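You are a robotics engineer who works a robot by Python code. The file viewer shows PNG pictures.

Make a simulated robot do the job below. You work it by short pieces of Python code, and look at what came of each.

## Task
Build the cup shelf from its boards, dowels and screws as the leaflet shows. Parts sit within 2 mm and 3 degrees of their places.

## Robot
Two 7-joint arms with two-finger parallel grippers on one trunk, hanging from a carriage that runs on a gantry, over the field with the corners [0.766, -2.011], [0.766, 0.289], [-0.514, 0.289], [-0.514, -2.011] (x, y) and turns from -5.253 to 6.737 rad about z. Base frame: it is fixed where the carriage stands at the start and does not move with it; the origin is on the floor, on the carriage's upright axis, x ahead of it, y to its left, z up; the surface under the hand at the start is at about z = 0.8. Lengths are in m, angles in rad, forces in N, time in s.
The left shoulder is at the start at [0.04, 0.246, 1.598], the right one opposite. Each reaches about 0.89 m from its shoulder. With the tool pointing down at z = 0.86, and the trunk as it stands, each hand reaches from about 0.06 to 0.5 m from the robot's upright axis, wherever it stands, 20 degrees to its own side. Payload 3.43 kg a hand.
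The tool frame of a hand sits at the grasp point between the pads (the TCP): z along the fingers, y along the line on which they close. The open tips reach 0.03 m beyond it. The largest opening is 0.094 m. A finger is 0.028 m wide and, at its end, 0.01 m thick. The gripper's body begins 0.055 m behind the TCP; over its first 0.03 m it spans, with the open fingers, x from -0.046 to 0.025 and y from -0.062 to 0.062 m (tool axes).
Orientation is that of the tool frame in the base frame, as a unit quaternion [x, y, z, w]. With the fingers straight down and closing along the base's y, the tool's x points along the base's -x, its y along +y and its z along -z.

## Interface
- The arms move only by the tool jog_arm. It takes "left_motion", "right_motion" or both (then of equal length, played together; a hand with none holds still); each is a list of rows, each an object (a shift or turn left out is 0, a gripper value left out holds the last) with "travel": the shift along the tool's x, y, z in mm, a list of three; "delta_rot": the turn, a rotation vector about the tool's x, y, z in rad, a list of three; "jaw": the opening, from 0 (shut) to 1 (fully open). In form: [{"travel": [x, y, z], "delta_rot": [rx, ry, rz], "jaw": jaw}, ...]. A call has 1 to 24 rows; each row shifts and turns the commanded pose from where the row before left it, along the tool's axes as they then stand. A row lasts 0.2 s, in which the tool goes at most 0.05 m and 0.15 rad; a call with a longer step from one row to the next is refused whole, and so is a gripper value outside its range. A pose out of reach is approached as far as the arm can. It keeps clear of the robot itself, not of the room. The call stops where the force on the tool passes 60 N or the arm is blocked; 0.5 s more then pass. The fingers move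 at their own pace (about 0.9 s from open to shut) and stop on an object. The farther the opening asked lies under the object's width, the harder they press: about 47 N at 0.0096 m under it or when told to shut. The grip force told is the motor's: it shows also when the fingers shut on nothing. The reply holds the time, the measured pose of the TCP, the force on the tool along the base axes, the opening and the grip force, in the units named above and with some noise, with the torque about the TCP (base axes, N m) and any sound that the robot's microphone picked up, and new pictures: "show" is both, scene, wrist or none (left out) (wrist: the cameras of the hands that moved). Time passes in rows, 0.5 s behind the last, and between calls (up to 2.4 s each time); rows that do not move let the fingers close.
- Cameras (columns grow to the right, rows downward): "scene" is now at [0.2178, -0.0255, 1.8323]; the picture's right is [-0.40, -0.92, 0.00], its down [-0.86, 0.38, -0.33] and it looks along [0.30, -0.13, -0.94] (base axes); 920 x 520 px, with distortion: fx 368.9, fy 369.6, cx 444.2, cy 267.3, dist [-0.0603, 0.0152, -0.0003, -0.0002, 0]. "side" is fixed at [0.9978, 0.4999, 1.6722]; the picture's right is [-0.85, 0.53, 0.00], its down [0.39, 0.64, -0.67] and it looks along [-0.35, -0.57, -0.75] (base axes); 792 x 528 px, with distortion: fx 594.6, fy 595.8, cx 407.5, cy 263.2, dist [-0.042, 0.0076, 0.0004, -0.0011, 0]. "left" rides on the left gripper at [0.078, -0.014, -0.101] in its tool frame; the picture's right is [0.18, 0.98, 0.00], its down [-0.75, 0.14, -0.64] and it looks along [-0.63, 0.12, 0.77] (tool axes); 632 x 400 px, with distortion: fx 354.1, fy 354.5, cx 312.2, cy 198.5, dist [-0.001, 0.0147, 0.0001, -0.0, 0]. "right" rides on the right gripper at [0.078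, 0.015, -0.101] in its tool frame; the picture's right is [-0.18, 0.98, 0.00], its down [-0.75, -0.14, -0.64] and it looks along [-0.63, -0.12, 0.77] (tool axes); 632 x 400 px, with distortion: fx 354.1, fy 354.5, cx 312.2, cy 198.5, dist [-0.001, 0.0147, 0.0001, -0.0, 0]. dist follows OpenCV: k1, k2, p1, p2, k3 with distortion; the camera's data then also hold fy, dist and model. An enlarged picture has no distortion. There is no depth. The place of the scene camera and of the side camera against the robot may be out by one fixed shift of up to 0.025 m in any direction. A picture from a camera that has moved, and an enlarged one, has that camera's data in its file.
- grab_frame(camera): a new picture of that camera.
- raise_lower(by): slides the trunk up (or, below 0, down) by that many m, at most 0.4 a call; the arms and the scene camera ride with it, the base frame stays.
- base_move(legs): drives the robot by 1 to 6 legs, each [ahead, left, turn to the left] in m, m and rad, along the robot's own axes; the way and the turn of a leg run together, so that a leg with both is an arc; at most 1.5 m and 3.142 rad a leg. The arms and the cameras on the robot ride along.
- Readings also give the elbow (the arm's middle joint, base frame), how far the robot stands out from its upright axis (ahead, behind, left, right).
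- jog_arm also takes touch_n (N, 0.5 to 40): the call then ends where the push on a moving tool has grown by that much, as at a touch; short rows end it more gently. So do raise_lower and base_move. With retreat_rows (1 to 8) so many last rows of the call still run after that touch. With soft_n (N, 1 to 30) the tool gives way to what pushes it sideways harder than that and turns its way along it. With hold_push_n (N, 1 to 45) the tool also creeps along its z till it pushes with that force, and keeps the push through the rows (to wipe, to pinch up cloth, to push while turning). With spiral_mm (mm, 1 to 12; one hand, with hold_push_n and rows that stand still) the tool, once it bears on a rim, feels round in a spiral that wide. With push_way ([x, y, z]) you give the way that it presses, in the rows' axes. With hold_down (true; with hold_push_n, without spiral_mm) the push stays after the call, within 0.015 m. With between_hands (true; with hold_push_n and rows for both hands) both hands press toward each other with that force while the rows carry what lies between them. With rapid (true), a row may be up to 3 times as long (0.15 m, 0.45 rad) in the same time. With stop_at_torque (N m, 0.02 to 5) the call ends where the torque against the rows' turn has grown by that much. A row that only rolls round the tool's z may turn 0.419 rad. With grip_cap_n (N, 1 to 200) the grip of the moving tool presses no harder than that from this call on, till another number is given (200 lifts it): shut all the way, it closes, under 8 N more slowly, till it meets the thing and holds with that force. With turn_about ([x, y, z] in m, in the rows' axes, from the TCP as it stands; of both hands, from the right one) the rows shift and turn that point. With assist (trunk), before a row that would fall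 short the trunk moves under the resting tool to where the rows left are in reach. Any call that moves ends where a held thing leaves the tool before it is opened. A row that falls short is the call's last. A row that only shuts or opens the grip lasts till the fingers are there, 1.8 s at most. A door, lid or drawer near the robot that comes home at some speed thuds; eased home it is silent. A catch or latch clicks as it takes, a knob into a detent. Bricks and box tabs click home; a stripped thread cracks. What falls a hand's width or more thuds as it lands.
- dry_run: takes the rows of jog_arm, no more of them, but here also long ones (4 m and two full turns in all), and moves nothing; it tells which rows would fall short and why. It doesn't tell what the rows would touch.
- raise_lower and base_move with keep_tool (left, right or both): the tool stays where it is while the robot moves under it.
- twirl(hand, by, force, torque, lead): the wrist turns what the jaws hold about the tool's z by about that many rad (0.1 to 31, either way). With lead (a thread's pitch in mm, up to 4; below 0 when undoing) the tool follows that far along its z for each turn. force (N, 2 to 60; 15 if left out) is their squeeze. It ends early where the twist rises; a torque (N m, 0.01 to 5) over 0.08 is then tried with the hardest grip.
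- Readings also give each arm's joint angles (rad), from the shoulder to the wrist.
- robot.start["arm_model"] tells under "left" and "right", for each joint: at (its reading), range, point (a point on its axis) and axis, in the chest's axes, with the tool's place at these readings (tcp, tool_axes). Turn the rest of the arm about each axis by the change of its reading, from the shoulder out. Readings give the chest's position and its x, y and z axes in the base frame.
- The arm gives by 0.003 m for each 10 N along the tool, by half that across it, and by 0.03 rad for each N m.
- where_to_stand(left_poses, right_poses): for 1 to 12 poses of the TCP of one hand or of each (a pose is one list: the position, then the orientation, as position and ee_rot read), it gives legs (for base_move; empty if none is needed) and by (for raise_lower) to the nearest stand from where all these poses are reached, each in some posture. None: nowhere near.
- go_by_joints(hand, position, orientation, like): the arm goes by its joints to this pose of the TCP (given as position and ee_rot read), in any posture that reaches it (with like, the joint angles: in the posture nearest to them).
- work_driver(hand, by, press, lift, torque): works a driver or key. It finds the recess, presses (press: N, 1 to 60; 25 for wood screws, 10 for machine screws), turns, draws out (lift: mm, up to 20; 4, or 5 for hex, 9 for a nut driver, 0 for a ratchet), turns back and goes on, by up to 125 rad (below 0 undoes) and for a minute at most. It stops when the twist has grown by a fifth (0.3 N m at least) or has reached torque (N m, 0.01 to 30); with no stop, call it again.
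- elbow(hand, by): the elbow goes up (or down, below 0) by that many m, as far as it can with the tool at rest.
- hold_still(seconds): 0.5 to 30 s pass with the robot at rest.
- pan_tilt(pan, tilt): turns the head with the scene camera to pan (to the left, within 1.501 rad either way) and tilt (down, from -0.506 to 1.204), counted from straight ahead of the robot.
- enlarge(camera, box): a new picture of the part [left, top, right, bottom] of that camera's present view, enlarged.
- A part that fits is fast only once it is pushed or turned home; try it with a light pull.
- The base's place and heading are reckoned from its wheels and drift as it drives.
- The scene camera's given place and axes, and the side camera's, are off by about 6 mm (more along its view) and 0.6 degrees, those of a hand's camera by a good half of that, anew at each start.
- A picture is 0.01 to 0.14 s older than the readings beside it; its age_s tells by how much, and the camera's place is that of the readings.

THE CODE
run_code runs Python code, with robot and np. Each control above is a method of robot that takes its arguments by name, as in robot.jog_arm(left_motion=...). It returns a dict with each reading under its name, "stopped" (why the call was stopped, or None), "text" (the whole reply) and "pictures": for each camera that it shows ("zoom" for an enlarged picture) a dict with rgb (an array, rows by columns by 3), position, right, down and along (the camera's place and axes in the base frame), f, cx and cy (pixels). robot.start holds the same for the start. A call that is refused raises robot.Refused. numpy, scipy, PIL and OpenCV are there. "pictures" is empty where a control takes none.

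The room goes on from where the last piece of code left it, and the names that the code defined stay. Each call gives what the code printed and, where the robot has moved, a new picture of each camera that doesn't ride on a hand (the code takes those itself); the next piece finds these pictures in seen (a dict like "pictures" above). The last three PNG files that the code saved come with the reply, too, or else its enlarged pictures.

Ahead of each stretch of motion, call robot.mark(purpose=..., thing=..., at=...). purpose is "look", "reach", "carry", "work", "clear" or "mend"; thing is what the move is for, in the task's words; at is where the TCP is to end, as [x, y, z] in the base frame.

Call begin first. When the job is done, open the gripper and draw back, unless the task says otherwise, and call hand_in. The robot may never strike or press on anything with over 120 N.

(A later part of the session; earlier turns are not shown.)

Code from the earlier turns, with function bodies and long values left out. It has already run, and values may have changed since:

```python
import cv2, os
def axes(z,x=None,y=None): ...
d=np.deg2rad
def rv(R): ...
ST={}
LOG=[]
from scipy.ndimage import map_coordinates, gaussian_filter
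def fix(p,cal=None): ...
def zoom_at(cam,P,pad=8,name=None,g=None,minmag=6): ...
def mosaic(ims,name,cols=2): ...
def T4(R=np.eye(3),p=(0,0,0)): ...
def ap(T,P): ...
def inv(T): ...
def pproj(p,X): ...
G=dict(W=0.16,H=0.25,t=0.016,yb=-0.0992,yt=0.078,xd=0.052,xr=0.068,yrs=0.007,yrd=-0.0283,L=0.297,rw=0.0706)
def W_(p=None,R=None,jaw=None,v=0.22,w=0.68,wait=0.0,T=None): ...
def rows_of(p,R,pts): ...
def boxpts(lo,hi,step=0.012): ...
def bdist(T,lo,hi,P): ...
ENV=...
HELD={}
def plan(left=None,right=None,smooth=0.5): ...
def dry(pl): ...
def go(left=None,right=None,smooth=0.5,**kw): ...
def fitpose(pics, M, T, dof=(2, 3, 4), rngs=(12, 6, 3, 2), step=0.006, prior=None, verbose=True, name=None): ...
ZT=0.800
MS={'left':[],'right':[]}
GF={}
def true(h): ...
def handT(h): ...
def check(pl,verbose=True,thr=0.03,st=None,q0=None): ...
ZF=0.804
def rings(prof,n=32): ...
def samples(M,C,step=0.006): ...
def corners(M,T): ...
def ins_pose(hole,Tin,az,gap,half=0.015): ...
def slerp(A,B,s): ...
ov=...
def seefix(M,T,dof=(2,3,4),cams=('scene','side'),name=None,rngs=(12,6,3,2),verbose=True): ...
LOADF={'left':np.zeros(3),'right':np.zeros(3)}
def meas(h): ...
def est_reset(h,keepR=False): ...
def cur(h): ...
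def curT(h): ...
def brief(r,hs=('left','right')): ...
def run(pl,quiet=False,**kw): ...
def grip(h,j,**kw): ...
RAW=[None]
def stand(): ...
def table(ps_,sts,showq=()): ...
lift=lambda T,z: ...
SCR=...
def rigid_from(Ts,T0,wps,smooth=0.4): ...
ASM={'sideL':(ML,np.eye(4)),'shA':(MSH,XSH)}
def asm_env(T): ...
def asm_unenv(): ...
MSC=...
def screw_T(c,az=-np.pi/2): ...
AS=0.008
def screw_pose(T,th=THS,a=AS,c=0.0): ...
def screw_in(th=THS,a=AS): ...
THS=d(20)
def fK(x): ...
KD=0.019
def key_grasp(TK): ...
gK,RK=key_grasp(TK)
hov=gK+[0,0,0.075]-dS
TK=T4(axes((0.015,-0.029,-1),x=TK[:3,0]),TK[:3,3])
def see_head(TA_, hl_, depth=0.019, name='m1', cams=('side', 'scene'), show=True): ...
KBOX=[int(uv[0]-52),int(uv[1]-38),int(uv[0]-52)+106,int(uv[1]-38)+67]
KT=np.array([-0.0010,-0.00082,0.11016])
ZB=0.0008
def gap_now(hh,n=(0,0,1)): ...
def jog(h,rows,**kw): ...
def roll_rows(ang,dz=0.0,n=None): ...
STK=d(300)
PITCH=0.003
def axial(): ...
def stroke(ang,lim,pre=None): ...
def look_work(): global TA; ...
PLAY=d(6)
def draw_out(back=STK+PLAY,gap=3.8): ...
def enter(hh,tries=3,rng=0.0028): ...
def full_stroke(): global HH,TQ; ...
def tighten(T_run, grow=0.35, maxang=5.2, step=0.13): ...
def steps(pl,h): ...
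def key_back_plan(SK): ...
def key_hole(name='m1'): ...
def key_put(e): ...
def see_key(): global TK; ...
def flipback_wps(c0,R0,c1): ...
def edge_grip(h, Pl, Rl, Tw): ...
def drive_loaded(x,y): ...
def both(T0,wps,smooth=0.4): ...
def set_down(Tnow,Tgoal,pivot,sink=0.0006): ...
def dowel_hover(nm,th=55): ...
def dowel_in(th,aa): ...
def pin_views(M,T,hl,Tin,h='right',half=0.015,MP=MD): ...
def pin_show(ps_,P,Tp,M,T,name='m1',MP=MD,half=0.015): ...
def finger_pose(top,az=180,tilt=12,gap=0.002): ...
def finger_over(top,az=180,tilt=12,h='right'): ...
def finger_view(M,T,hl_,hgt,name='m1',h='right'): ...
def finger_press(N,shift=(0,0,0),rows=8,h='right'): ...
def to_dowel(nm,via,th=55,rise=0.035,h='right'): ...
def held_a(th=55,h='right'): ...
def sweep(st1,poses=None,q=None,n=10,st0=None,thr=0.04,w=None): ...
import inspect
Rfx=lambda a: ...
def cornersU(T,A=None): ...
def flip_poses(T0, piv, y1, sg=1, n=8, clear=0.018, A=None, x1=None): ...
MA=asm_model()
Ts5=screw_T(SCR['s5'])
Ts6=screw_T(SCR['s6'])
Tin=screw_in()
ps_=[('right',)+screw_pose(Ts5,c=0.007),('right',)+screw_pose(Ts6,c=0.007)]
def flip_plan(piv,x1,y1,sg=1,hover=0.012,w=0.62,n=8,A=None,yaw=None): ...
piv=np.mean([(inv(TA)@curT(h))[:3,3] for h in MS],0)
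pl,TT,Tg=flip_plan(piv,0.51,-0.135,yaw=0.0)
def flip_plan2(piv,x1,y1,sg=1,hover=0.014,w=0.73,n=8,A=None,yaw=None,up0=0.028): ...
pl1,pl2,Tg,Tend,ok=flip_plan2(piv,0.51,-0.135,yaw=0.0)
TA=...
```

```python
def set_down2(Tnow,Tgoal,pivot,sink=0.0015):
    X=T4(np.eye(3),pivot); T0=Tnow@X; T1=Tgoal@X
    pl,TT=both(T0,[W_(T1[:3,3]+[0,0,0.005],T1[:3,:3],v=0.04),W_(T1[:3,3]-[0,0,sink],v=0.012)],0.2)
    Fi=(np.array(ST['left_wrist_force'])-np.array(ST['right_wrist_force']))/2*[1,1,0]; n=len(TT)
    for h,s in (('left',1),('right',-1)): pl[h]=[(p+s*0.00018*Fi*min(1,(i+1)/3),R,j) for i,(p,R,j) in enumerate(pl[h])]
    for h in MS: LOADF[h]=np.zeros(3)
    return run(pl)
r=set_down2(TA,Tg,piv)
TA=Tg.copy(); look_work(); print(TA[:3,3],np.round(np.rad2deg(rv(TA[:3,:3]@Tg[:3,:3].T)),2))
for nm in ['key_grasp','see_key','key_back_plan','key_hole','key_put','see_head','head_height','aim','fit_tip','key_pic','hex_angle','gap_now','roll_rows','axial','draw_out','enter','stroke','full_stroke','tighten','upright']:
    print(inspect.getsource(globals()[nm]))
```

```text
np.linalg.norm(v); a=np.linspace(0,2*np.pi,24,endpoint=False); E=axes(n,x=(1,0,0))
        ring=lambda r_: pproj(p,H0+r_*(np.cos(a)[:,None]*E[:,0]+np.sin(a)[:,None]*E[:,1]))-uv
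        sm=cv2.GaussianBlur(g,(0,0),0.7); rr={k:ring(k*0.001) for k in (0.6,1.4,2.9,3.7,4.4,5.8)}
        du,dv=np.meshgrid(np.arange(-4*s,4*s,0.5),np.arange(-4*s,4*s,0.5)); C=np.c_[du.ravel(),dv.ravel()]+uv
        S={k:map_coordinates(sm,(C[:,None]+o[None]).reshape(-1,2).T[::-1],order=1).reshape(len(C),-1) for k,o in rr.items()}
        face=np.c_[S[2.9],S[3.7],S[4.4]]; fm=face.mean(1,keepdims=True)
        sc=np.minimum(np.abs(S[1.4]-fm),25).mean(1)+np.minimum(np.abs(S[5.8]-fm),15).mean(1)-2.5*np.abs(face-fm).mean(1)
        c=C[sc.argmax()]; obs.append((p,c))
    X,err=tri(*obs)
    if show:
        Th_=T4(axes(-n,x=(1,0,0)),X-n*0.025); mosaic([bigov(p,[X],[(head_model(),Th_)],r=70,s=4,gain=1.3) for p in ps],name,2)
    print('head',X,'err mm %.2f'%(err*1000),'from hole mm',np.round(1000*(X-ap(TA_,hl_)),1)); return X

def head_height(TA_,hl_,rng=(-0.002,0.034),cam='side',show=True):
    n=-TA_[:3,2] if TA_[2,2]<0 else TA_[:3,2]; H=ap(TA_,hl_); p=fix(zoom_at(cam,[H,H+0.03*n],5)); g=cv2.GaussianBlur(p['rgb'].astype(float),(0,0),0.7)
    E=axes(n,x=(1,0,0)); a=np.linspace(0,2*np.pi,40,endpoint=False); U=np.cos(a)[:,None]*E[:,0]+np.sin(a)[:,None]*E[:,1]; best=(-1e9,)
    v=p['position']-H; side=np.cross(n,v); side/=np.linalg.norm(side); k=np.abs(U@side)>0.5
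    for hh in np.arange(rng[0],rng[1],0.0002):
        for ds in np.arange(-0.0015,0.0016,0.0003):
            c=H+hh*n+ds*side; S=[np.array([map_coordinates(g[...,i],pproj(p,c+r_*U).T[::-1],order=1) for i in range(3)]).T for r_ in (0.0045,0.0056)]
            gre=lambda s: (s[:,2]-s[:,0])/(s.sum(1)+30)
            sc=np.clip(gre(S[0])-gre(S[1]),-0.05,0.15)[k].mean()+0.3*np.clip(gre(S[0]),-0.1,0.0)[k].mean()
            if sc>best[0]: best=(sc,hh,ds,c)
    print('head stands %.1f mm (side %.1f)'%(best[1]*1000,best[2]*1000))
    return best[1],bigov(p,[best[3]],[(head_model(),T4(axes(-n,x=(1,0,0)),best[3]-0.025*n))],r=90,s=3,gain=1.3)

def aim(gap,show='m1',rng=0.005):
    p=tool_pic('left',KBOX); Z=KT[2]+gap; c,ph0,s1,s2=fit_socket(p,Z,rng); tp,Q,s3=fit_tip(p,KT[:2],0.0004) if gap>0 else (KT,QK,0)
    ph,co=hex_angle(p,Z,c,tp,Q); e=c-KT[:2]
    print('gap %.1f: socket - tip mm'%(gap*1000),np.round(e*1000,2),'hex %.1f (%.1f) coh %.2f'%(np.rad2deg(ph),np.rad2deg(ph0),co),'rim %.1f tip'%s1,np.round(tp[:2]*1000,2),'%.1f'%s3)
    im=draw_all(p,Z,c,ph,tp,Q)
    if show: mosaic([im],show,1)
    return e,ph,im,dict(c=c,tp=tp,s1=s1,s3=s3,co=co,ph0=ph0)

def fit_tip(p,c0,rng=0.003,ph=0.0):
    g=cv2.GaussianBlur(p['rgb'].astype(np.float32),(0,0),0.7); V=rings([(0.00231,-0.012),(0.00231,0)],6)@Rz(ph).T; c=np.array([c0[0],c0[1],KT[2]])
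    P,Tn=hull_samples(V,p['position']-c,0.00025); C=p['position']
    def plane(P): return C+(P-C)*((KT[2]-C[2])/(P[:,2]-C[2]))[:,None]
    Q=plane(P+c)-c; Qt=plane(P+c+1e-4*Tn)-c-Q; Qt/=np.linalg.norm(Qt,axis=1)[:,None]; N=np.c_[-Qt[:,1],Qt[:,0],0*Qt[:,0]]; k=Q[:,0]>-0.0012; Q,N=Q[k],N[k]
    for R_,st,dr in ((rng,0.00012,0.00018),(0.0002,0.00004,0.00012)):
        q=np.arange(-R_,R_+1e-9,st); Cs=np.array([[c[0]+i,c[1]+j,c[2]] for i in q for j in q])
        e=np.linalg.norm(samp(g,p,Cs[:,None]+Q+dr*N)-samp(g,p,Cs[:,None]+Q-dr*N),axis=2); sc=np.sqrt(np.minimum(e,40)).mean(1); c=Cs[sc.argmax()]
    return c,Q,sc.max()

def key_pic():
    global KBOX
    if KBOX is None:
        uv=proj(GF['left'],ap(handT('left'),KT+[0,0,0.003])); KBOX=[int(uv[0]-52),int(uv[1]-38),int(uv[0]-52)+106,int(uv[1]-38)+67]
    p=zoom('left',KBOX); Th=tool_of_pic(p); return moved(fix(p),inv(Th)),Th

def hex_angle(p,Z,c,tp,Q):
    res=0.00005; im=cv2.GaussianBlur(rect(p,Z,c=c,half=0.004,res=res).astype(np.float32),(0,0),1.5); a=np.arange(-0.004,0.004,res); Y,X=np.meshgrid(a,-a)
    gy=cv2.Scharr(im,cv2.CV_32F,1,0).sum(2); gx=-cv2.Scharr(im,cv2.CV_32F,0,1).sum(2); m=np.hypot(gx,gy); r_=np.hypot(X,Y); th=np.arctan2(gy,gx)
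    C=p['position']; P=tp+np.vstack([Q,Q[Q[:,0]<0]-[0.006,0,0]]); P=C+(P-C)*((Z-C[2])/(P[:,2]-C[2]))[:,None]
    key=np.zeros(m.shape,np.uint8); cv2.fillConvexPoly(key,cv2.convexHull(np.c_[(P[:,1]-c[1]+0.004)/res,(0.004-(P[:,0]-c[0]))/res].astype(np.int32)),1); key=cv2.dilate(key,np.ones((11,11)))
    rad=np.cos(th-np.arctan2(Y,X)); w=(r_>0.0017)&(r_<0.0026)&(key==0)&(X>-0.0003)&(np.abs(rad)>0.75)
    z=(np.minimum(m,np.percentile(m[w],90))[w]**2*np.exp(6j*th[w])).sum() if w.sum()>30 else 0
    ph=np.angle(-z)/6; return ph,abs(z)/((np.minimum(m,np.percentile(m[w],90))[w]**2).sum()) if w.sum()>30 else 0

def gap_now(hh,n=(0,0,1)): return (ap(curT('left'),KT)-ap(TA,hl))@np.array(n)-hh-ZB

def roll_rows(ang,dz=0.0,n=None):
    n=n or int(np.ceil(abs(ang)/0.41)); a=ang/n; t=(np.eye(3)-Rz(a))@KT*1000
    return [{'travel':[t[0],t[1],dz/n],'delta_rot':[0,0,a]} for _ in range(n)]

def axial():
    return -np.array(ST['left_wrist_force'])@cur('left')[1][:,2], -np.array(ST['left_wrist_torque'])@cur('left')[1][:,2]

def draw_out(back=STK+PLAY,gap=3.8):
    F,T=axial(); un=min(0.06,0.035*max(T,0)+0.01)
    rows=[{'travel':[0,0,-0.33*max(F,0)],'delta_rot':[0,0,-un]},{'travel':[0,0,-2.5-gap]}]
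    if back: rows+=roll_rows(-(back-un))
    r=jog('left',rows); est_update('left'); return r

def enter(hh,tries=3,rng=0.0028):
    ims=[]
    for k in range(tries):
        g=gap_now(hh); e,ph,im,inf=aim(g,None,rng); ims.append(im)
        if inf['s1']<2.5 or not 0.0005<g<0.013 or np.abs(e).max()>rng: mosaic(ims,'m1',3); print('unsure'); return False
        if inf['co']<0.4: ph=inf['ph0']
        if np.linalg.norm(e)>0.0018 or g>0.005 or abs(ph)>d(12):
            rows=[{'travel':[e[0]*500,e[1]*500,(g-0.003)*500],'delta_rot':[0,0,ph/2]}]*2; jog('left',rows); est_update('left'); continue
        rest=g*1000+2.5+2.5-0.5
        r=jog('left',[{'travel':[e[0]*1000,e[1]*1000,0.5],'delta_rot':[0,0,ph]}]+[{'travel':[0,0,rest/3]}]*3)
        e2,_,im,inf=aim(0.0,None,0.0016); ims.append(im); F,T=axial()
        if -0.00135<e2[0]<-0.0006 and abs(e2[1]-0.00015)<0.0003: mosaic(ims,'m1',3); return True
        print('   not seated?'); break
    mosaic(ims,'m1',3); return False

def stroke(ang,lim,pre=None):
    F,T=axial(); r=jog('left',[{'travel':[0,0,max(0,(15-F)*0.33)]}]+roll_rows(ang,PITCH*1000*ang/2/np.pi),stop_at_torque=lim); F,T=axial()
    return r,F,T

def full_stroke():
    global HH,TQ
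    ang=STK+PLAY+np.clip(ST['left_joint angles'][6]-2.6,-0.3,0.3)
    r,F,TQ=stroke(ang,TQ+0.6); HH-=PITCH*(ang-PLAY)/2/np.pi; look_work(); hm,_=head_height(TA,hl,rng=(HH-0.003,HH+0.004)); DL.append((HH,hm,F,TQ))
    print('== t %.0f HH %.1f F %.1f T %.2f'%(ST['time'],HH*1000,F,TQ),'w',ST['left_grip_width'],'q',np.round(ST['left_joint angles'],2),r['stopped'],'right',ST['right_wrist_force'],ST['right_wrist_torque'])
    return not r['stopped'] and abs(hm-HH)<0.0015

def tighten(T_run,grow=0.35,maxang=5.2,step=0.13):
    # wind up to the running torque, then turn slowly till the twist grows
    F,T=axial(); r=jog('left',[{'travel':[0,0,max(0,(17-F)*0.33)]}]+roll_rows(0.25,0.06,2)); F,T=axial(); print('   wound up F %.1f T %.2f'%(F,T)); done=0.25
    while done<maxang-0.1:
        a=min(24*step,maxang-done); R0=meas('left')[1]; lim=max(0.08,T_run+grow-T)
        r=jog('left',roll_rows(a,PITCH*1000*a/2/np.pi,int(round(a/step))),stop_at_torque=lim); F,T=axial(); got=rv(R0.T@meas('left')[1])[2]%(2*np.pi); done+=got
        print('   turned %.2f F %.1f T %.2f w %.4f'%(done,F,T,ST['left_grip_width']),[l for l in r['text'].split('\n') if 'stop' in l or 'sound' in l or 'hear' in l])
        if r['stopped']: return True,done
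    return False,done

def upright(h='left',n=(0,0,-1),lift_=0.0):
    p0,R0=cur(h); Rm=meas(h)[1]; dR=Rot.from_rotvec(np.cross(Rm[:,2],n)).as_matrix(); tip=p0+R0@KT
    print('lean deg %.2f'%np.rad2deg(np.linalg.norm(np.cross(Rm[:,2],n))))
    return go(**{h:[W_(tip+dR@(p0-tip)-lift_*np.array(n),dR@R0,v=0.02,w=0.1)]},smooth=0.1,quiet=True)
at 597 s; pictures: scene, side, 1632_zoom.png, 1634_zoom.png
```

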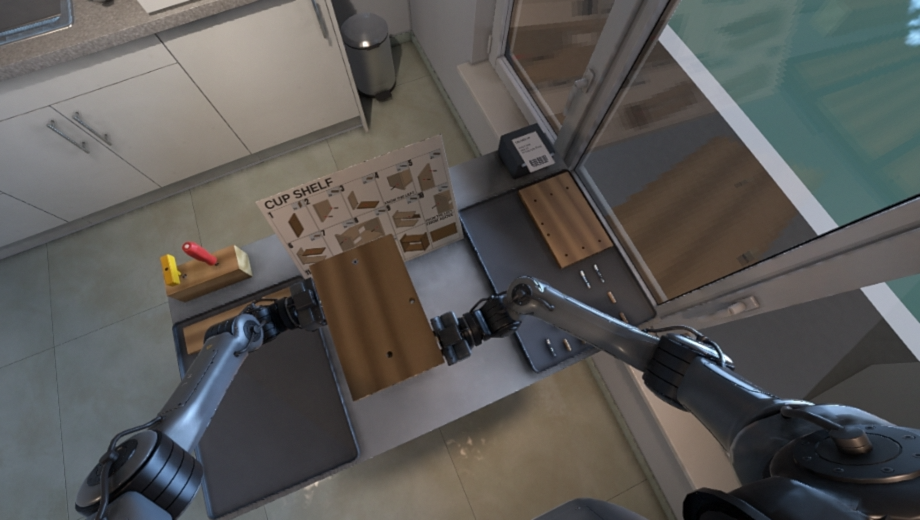

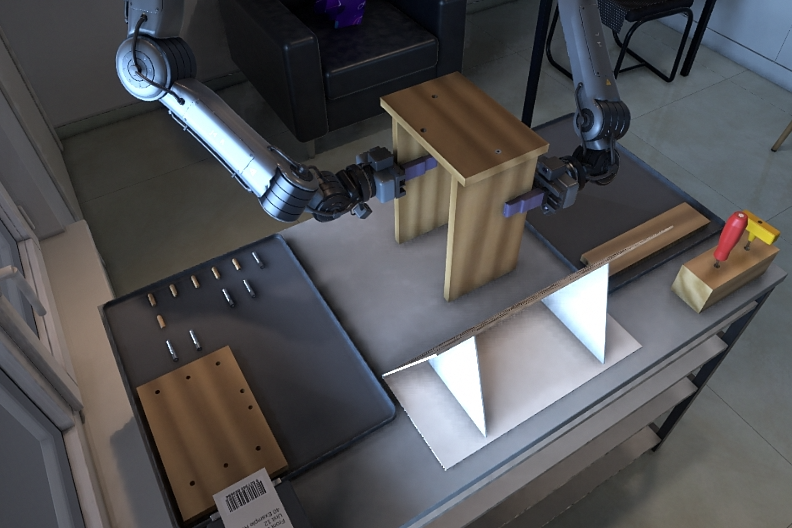

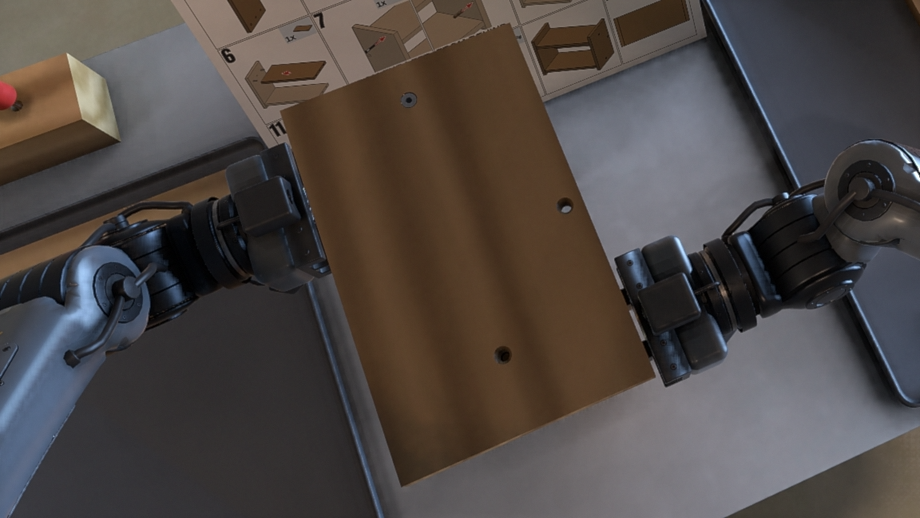

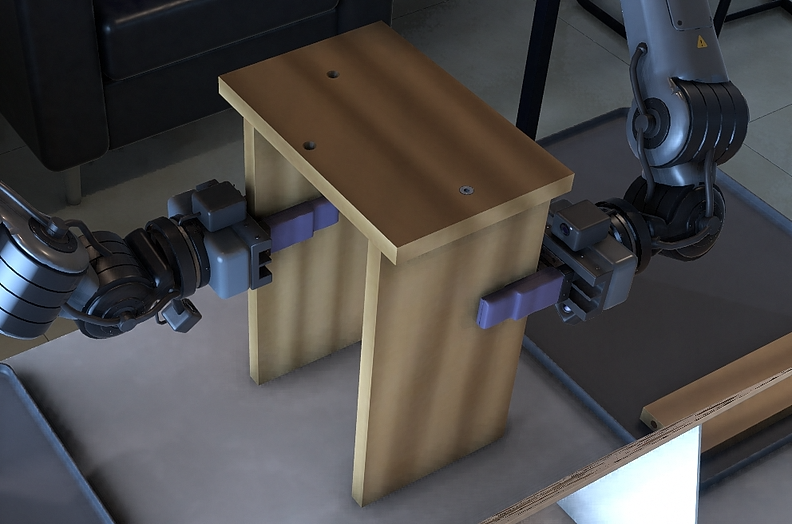

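```python
brief(RAW[0]); print(TA[:3,3],np.round(np.rad2deg(rv(TA[:3,:3]@Tg[:3,:3].T)),2))
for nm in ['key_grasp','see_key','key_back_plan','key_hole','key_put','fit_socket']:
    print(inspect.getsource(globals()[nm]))
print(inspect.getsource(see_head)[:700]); print(STK,PLAY,PITCH,KT,KD,ZB,KBOX); print(np.round(TK,4)); print(hov,RK)
for L_ in LOG:
    if 160<L_['time']<216:
        print(L_['time'],np.round(L_['robot x, y, heading'],3),np.round(L_['left_position'],3),np.round(L_['left_joint angles'],2),np.round(L_['right_position'],4),L_['right_wrist_force'],L_['right_grip_width'])
```

```text
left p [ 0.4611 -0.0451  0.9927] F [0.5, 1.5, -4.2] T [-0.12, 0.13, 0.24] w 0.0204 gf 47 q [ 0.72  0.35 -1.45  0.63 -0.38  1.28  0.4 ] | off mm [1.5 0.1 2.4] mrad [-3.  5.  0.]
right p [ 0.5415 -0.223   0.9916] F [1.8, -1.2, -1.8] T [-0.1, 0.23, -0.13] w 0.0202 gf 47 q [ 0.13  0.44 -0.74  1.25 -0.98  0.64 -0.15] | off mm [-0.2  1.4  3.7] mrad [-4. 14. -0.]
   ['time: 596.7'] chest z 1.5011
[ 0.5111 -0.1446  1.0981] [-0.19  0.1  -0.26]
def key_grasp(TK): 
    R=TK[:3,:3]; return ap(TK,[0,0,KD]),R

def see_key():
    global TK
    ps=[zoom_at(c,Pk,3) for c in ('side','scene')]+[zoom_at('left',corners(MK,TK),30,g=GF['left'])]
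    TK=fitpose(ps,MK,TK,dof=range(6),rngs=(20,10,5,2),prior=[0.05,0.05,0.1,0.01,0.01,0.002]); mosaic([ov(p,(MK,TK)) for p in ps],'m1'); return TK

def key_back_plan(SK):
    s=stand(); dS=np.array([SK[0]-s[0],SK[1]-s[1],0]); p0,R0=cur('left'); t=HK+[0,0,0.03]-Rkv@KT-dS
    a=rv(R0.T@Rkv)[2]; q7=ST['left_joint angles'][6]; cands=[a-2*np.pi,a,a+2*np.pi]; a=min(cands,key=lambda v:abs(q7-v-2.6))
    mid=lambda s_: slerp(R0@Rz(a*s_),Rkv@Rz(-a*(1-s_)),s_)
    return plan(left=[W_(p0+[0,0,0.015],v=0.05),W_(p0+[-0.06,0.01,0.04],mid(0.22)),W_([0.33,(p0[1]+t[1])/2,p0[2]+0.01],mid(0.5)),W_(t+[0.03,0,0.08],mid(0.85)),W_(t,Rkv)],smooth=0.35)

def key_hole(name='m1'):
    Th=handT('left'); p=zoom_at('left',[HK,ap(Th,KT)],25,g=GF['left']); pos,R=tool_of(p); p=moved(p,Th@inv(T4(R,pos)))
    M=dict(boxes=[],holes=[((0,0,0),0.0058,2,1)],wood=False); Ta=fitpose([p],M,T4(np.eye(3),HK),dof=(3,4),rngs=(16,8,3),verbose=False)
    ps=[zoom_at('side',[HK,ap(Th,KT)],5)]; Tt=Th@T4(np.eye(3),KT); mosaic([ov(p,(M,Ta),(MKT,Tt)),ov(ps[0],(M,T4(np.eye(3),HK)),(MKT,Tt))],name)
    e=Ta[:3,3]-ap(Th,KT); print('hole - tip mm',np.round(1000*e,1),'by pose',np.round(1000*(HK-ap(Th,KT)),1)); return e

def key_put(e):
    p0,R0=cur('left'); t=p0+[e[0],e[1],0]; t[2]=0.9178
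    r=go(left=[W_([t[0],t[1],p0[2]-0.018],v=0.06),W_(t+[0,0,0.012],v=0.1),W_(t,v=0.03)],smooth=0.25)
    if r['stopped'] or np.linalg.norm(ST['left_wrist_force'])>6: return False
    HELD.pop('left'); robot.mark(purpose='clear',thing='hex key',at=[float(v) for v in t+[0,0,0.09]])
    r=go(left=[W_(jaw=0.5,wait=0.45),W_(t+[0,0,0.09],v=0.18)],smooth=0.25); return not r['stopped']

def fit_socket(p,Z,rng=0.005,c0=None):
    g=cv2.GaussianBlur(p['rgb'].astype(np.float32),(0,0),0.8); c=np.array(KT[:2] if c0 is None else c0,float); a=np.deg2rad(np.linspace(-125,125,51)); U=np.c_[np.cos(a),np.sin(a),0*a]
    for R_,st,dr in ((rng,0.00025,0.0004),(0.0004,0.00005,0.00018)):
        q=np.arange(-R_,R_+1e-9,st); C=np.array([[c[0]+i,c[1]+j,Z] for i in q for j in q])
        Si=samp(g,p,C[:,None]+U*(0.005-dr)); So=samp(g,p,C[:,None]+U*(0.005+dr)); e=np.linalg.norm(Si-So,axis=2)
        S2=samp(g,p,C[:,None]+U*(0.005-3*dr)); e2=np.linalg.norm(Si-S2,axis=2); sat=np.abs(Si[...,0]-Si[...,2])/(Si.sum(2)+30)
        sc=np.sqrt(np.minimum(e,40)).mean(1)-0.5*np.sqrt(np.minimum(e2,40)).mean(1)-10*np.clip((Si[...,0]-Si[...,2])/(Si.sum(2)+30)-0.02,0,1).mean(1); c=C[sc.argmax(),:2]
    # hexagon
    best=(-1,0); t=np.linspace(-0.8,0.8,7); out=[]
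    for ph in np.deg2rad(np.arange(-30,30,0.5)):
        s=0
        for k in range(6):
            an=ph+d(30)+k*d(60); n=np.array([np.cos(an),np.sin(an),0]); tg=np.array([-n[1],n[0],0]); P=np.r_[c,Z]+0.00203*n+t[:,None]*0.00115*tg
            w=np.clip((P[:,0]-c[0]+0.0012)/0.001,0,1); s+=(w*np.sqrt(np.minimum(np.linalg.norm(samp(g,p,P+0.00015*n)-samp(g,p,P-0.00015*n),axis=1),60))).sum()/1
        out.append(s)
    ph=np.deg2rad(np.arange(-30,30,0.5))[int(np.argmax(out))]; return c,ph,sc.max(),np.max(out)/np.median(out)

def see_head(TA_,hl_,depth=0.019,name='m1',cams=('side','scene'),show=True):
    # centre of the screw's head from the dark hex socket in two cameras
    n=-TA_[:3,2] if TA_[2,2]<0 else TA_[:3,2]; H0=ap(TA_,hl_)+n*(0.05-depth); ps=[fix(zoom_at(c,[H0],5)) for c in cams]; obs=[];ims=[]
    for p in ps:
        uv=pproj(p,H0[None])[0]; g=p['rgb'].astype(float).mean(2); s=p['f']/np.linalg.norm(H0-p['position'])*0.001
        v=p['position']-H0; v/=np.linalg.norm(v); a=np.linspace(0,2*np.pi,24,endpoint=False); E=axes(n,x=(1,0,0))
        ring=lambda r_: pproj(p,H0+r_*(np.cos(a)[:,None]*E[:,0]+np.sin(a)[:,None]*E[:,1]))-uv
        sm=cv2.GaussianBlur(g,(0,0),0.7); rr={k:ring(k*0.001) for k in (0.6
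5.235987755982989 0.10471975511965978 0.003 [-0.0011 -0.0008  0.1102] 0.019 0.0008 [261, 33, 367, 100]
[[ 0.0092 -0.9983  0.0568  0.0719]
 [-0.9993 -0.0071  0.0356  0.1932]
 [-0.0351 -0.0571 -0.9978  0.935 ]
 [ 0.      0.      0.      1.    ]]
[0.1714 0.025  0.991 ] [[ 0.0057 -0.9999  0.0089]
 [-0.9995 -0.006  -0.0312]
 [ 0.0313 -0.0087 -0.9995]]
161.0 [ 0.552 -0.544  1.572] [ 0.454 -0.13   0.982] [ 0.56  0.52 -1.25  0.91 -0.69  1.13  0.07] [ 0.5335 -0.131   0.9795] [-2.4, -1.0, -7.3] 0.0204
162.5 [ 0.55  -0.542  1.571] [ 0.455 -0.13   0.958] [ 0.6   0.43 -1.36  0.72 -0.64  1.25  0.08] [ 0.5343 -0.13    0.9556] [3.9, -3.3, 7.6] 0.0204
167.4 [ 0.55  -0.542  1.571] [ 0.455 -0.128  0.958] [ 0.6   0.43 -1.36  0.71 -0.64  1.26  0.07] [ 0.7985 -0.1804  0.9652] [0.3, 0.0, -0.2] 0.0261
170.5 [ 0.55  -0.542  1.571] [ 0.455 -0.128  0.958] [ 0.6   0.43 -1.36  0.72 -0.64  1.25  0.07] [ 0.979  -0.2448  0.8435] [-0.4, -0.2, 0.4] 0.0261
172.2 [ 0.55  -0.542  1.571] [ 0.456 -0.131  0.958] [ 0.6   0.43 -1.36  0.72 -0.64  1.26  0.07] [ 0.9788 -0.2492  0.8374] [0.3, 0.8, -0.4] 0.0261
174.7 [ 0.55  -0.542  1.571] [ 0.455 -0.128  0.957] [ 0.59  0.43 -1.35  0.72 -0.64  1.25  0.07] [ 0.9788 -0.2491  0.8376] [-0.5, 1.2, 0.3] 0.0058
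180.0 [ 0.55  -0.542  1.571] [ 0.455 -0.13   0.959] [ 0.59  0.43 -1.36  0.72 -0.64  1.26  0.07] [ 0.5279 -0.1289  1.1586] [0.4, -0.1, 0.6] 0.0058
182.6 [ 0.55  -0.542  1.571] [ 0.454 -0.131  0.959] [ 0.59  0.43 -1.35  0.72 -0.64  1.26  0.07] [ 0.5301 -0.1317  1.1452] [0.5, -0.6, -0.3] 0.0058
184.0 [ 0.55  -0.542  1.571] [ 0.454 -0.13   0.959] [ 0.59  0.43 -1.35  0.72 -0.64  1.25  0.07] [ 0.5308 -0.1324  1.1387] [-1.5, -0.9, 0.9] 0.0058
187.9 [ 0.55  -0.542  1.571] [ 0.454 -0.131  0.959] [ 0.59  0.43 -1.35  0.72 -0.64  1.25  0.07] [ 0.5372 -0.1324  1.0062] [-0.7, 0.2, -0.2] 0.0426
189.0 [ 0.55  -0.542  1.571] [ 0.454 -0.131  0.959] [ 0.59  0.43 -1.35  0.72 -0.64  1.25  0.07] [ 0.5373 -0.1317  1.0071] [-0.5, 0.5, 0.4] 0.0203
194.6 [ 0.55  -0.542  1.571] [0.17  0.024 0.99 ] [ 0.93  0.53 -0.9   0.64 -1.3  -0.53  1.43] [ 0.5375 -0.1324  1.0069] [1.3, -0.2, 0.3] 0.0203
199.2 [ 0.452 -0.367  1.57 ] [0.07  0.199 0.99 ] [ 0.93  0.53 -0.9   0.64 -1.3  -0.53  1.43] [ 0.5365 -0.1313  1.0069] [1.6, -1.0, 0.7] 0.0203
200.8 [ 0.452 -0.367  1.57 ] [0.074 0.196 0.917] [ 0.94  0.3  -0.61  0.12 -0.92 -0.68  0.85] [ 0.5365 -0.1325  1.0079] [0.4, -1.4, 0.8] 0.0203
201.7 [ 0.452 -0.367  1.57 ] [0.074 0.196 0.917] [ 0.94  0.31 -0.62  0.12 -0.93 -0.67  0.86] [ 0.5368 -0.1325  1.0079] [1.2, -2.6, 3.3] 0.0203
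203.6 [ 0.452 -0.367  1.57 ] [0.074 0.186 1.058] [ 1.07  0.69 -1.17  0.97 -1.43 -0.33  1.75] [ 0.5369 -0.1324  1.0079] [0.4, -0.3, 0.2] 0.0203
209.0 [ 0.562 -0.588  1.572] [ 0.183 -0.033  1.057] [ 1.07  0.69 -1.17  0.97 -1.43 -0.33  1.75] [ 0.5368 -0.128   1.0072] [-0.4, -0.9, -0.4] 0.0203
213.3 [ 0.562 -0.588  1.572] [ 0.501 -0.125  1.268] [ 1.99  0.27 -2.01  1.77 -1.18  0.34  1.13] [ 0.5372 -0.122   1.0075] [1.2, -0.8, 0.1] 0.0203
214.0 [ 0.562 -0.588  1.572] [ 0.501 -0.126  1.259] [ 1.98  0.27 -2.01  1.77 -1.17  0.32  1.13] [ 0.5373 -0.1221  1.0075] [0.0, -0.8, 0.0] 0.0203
at 597 s; pictures: none, as the robot has not moved
```

```python
asm_env(TA); SK=(0.45,-0.365); s0=stand(); dS=np.array([SK[0]-s0[0],SK[1]-s0[1],0])
gK,RK=key_grasp(TK); hov=np.array([gK[0]-0.004,gK[1]-0.002,0.992])-dS
pL,RL=meas('left'); pR,RR=meas('right')
for h in MS: est_reset(h)
ph,Rh=screw_pose(Ts5,c=0.007)
wL=[W_(jaw=0.5,wait=0.4),W_(pL+[-0.10,0,0.0]),W_(pL+[-0.19,0.02,0.02],slerp(RL,RK,0.4)),W_(hov,RK)]
wR=[W_(jaw=0.45,wait=0.4),W_(pR+[0.11,0,0.0]),W_(pR+[0.25,0.01,0.0],slerp(RR,Rh,0.4),jaw=0.28),W_(ph+[-0.05,0.0,0.07],slerp(RR,Rh,0.9)),W_(ph+[0,0,0.014],Rh,v=0.15),W_(ph,v=0.05)]
pl=plan(left=wL,right=wR,smooth=0.4); check(pl,thr=0.025); r=dry(pl); print(hov,ph)
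```

```text
left 27 rows, margin 0.21 (j5@26), short 0.000, q [ 0.88  0.64 -0.96  0.84 -1.26 -0.43  1.53] elbow [ 0.1  -0.26  1.33]
right 27 rows, margin 0.03 (j4@25), short 0.000, q [ 0.68  0.49 -0.43  0.08 -1.04 -0.87  0.67] elbow [ 0.92 -0.28  1.28]
  near: ['right body-shB 5mm@0', 'right fing-trayR 7mm@26', 'right fing-table 11mm@26', 'right fing-shB 12mm@0', 'left fing-shA 13mm@0', 'right fing-sideR 23mm@26', 'left body-shA 25mm@0']
dry: every row is in reach
[0.1489 0.0244 0.992 ] [ 1.0213 -0.1859  0.8441]
at 597 s; pictures: scene, side
```

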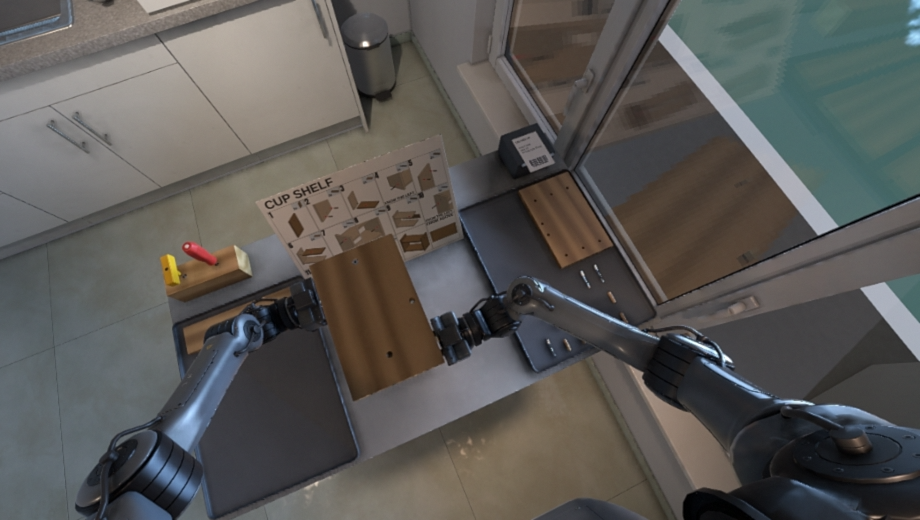

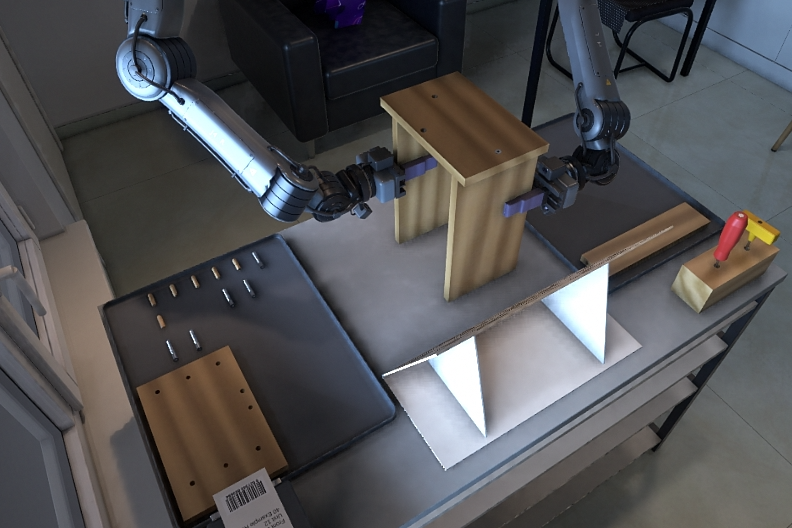

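```python
def screw_wps(Ts,pR,RR):
    ph,Rh=screw_pose(Ts,c=0.007)
    return [W_(jaw=0.45,wait=0.4),W_(pR+[0.11,0,0.0]),W_([pR[0]*0.45+ph[0]*0.55,pR[1]*0.6+ph[1]*0.4,pR[2]],slerp(RR,Rh,0.4),jaw=0.28),W_(ph+[-0.04,0.0,0.065],slerp(RR,Rh,0.9)),W_(ph+[0,0,0.014],Rh,v=0.15),W_(ph,v=0.05)],ph,Rh
for nm in ('s5','s3'):
    wR,ph,Rh=screw_wps(screw_T(SCR[nm]),pR,RR); pl=plan(right=wR+[W_(ph-[0,0,0.012],v=0.05)],smooth=0.4); check(pl,thr=0.0); r=dry(pl)
```

```text
right 28 rows, margin 0.02 (j4@24), short 0.000, q [ 0.64  0.47 -0.26  0.1  -0.9  -0.98  0.51] elbow [ 0.92 -0.29  1.27]
  near: ['right fing-trayR -2mm@26', 'right fing-table -1mm@27']
dry: every row is in reach
right 28 rows, margin 0.03 (j5@21), short 0.000, q [ 0.39  0.64 -0.78  0.83 -1.34 -0.6   1.45] elbow [ 0.96 -0.36  1.25]
  near: ['right fing-trayR -2mm@26', 'right fing-table -1mm@27']
dry: every row is in reach
at 597 s; pictures: scene, side
```

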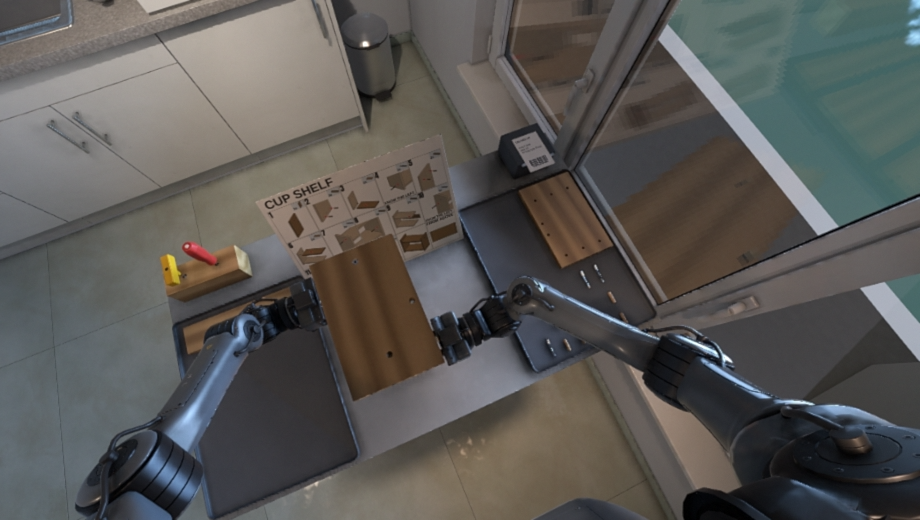

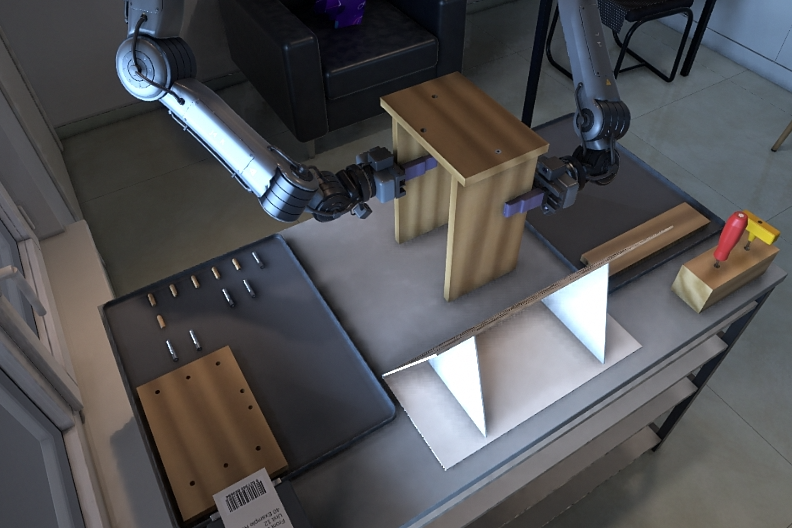

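```python
Ts=screw_T(SCR['s3']); wR,ph,Rh=screw_wps(Ts,pR,RR)
pl=plan(left=wL,right=wR,smooth=0.4); check(pl,thr=0.012); r=dry(pl)
robot.mark(purpose='reach',thing='screw',at=[float(v) for v in ph])
r=run(pl); look_work(); print(TA[:3,3],np.round(np.rad2deg(rv(TA[:3,:3]@Tg[:3,:3].T)),2))
p=zoom_at('right',corners(MSC,Ts),25,g=GF['right']); Tsa=fitpose([p],MSC,Ts,dof=(2,3,4),rngs=(14,8,4,2)); mosaic([ov(p,(MSC,Ts)),ov(p,(MSC,Tsa))],'m1'); print(np.round(1000*(Tsa[:3,3]-Ts[:3,3]),1))
```

```text
left 26 rows, margin 0.21 (j5@25), short 0.000, q [ 0.89  0.64 -0.97  0.84 -1.26 -0.43  1.53] elbow [ 0.1  -0.26  1.33]
right 26 rows, margin 0.06 (j5@22), short 0.000, q [ 0.41  0.68 -0.84  0.9  -1.37 -0.55  1.53] elbow [ 0.97 -0.36  1.25]
  near: ['right body-shB 5mm@0', 'right fing-trayR 7mm@25', 'right fing-table 11mm@25']
dry: every row is in reach
left p [0.1485 0.0248 0.9892] F [0.2, 0.0, 0.1] T [0.01, 0.0, -0.03] w 0.0473 gf 0 q [ 0.92  0.66 -1.08  0.85 -1.22 -0.34  1.57] | off mm [-0.4  0.5 -2.8] mrad [ 6. -7. -2.]
right p [ 0.9406 -0.2452  0.8451] F [0.4, 0.1, -0.1] T [-0.01, 0.0, 0.0] w 0.0265 gf 0 q [ 0.49  0.71 -1.04  0.93 -1.32 -0.43  1.61] | off mm [3.6 0.8 1. ] mrad [  2. -12.   6.]
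   ['time: 604.0'] chest z 1.5018
[ 0.5115 -0.1455  1.098 ] [-0.19  0.09 -0.35]
   right 51 pts, median |e| 0.15 px
  pose [ 0.9385 -0.2621  0.8082] euler zyx deg [-90.31 -88.13 180.  ]
[1.5 0.9 0. ]
at 604 s; pictures: scene, side, m1.png
```

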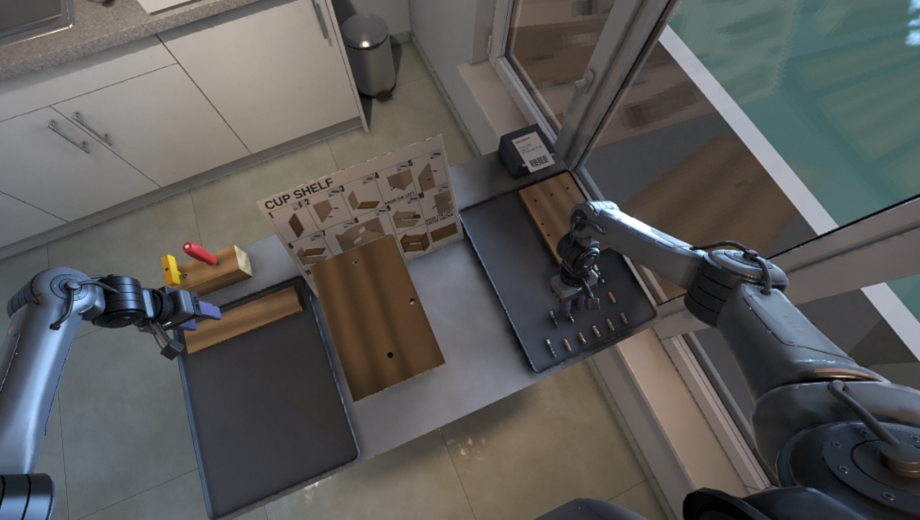

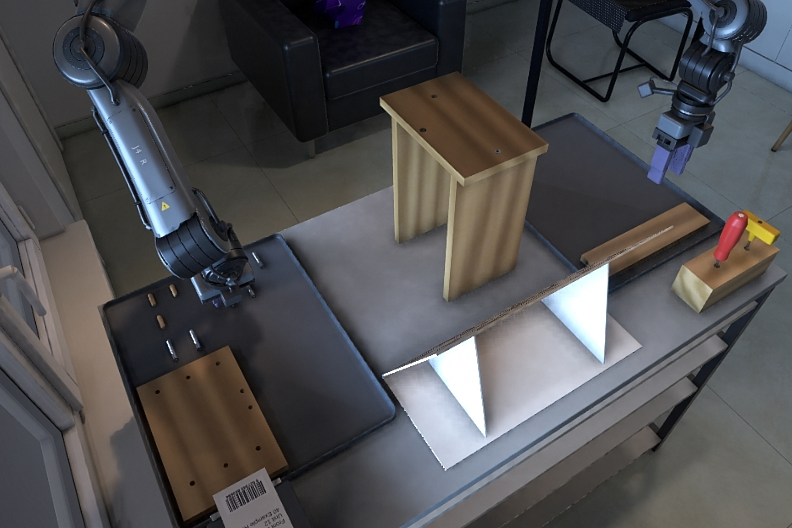

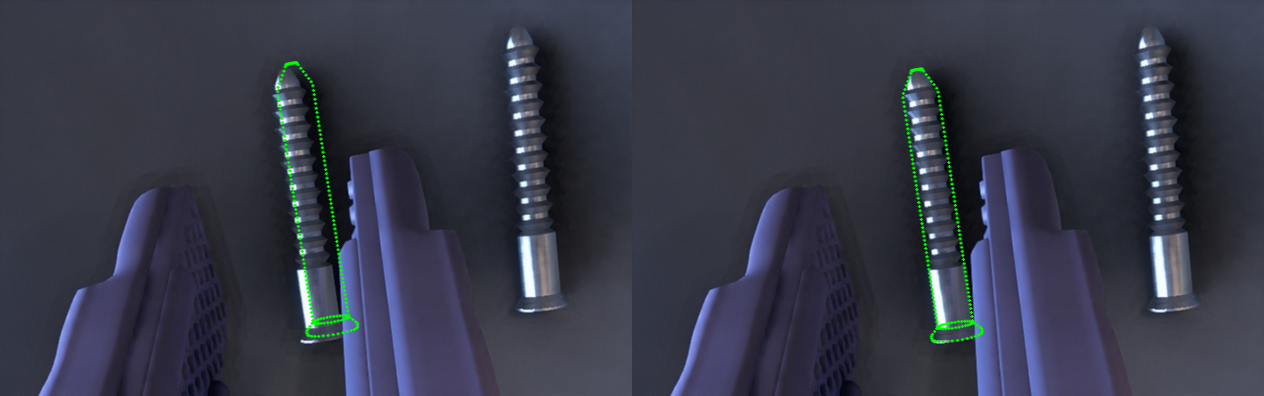

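```python
def see_screw(Ts,name='m1'):
    p=zoom_at('right',corners(MSC,Ts),25,g=GF['right']); Tsa=fitpose([p],MSC,Ts,dof=(2,3,4),rngs=(14,8,4,2),verbose=False); mosaic([ov(p,(MSC,Tsa))],name,1); return Tsa
def pick_screw(Ts,Tsa=None):
    h='right'; Tsa=see_screw(Ts) if Tsa is None else Tsa
    if np.linalg.norm(Tsa[:3,3]-Ts[:3,3])>0.005: print('screw moved',Tsa[:3,3]-Ts[:3,3]); return None
    pp,Rp=screw_pose(Tsa,c=0.0); pa=true(h)[0]; p0,R0=cur(h); t=p0+(pp-pa); t[2]=0.5*(t[2]+pp[2])
    r=go(right=[W_(t+[0,0,0.003],Rp,v=0.02),W_(t-[0,0,0.004],v=0.006)],smooth=0.1,touch_n=2)
    if not r['stopped']: print('no touch'); return None
    Tsa=see_screw(Tsa); Th=handT(h); cz=ap(Th,[-0.014,0,0.03]); u=Tsa[:3,2]; aa=(cz-(Tsa[:3,3]-0.025*u))@u; lat=ap(inv(Th),Tsa[:3,3]-0.015*u)[1]
    print('a %.1f mm, lateral %.1f mm, corner z %.4f'%(aa*1000,lat*1000,cz[2]))
    if not(0.0055<aa<0.0105 and abs(lat)<0.004 and abs(cz[2]-ZF)<0.0028): return None
    grip(h,0,grip_cap_n=30)
    if not 0.0048<ST[h+'_grip_width']<0.007: print('bad width'); return None
    return screw_in(THS,aa)
Tin=pick_screw(Ts,Tsa)
if Tin is not None:
    hl=np.array([0,G['yt'],-0.016]); hole=ap(TA,hl); print(hole)
    HELD['right']=ap(Tin,rings([(0.005,-0.025),(0.004,0.025)],8)); pi_,Ri=ins_pose(hole,Tin,d(180),0.005,0.025); p0,R0=cur('right')
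    wps=[W_(p0+[0,0,0.02],v=0.12),W_(p0+[-0.05,0.01,0.12],slerp(R0,Ri,0.25)),W_([pi_[0]+0.2,pi_[1],pi_[2]+0.0],slerp(R0,Ri,0.75)),W_(pi_+[0.05,0,0.035],slerp(R0,Ri,0.98)),W_(pi_+[0,0,0.012],Ri,v=0.12),W_(pi_,v=0.04)]
    pl=plan(right=wps,smooth=0.3); check(pl,thr=0.02); r=dry(pl)
```

```text
right p [ 0.9379 -0.2464  0.8365] F [-0.5, 0.8, 0.4] T [0.0, 0.0, 0.01] w 0.0265 gf 0 q [ 0.49  0.69 -1.04  0.89 -1.3  -0.42  1.58] | off mm [-0.  -1.2  3.6] mrad [ 5. -5.  2.]
   ['time: 605.8', "stopped in row 7 (right hand): the force on the tool changed by as much as was asked; the commanded pose now lies on the row's line, as far along as the tool got"] chest z 1.5018
a 10.8 mm, lateral 0.3 mm, corner z 0.8039
at 606 s; pictures: scene, side, m1.png
```

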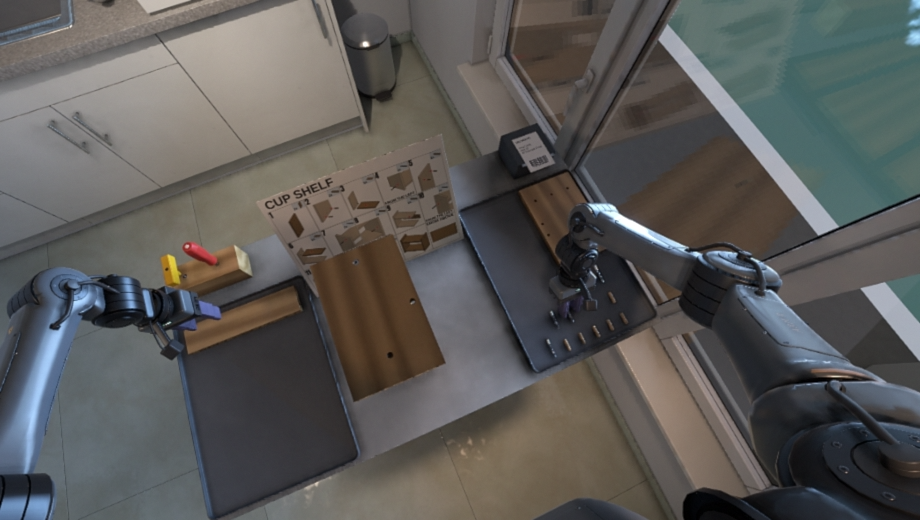

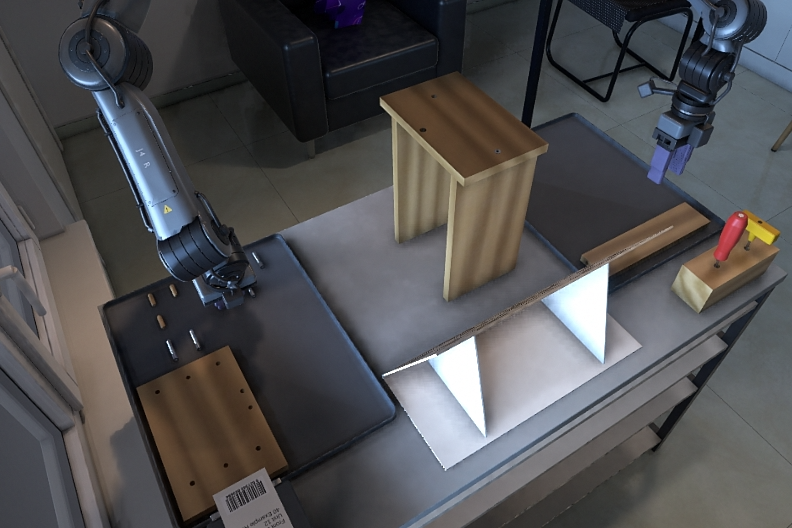

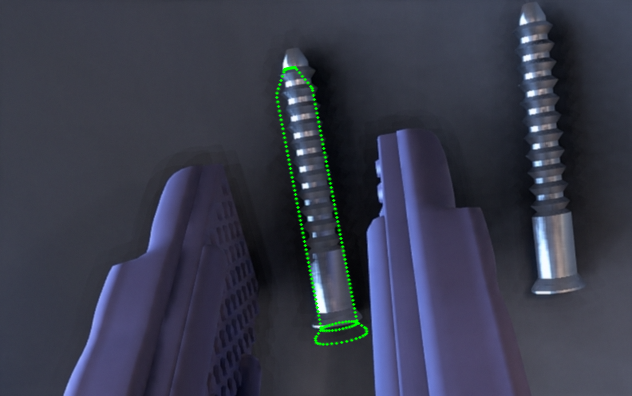

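```python
def screw_axis_fit(p,T):
    p=fix(p); g=cv2.GaussianBlur(p['rgb'].astype(np.float32),(0,0),0.8); best=(-1,0)
    Po,To=samples(MSC,ap(inv(T),p['position']),0.003); k=(np.abs(Po[:,2])>0.0205)&(np.abs(To[:,2])<0.95); Po,To=Po[k],To[k]
    for s in np.arange(-0.005,0.005,0.0001):
        P=ap(T,Po+[0,0,s]); uv=pproj(p,P); t=pproj(p,P+1e-4*To@T[:3,:3].T)-uv; t/=np.linalg.norm(t,axis=1)[:,None]; n=np.c_[-t[:,1],t[:,0]]
        f=lambda q: np.array([map_coordinates(g[...,i],q.T[::-1],order=1,mode='nearest') for i in range(3)]).T
        e=np.sqrt(np.minimum(np.linalg.norm(f(uv+1.5*n)-f(uv-1.5*n),axis=1),60)); sc=e[Po[:,2]>0].mean()+e[Po[:,2]<0].mean()
        if sc>best[0]: best=(sc,s)
    return T@T4(np.eye(3),[0,0,best[1]])
def see_screw(Ts,name='m1'):
    p=zoom_at('right',corners(MSC,Ts),25,g=GF['right']); Tsa=fitpose([p],MSC,Ts,dof=(2,3,4),rngs=(14,8,4,2),verbose=False); Tsa=screw_axis_fit(p,Tsa); mosaic([ov(p,(MSC,Tsa))],name,1); return Tsa
Tsa=see_screw(Tsa); Th=handT('right'); cz=ap(Th,[-0.014,0,0.03]); u=Tsa[:3,2]; aa=(cz-(Tsa[:3,3]-0.025*u))@u; print(aa)
if 0.006<aa<0.0095:
    grip('right',0,grip_cap_n=30); Tin=screw_in(THS,aa)
    hl=np.array([0,G['yt'],-0.016]); hole=ap(TA,hl); print(hole)
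    HELD['right']=ap(Tin,rings([(0.005,-0.025),(0.004,0.025)],8)); pi_,Ri=ins_pose(hole,Tin,d(180),0.005,0.025); p0,R0=cur('right')
    wps=[W_(p0+[0,0,0.02],v=0.12),W_(p0+[-0.05,0.01,0.12],slerp(R0,Ri,0.25)),W_([pi_[0]+0.2,pi_[1],pi_[2]+0.0],slerp(R0,Ri,0.75)),W_(pi_+[0.05,0,0.035],slerp(R0,Ri,0.98)),W_(pi_+[0,0,0.012],Ri,v=0.12),W_(pi_,v=0.04)]
    pl=plan(right=wps,smooth=0.3); check(pl,thr=0.02); r=dry(pl)
```

```text
0.010043605521644535
at 606 s; pictures: m1.png
```

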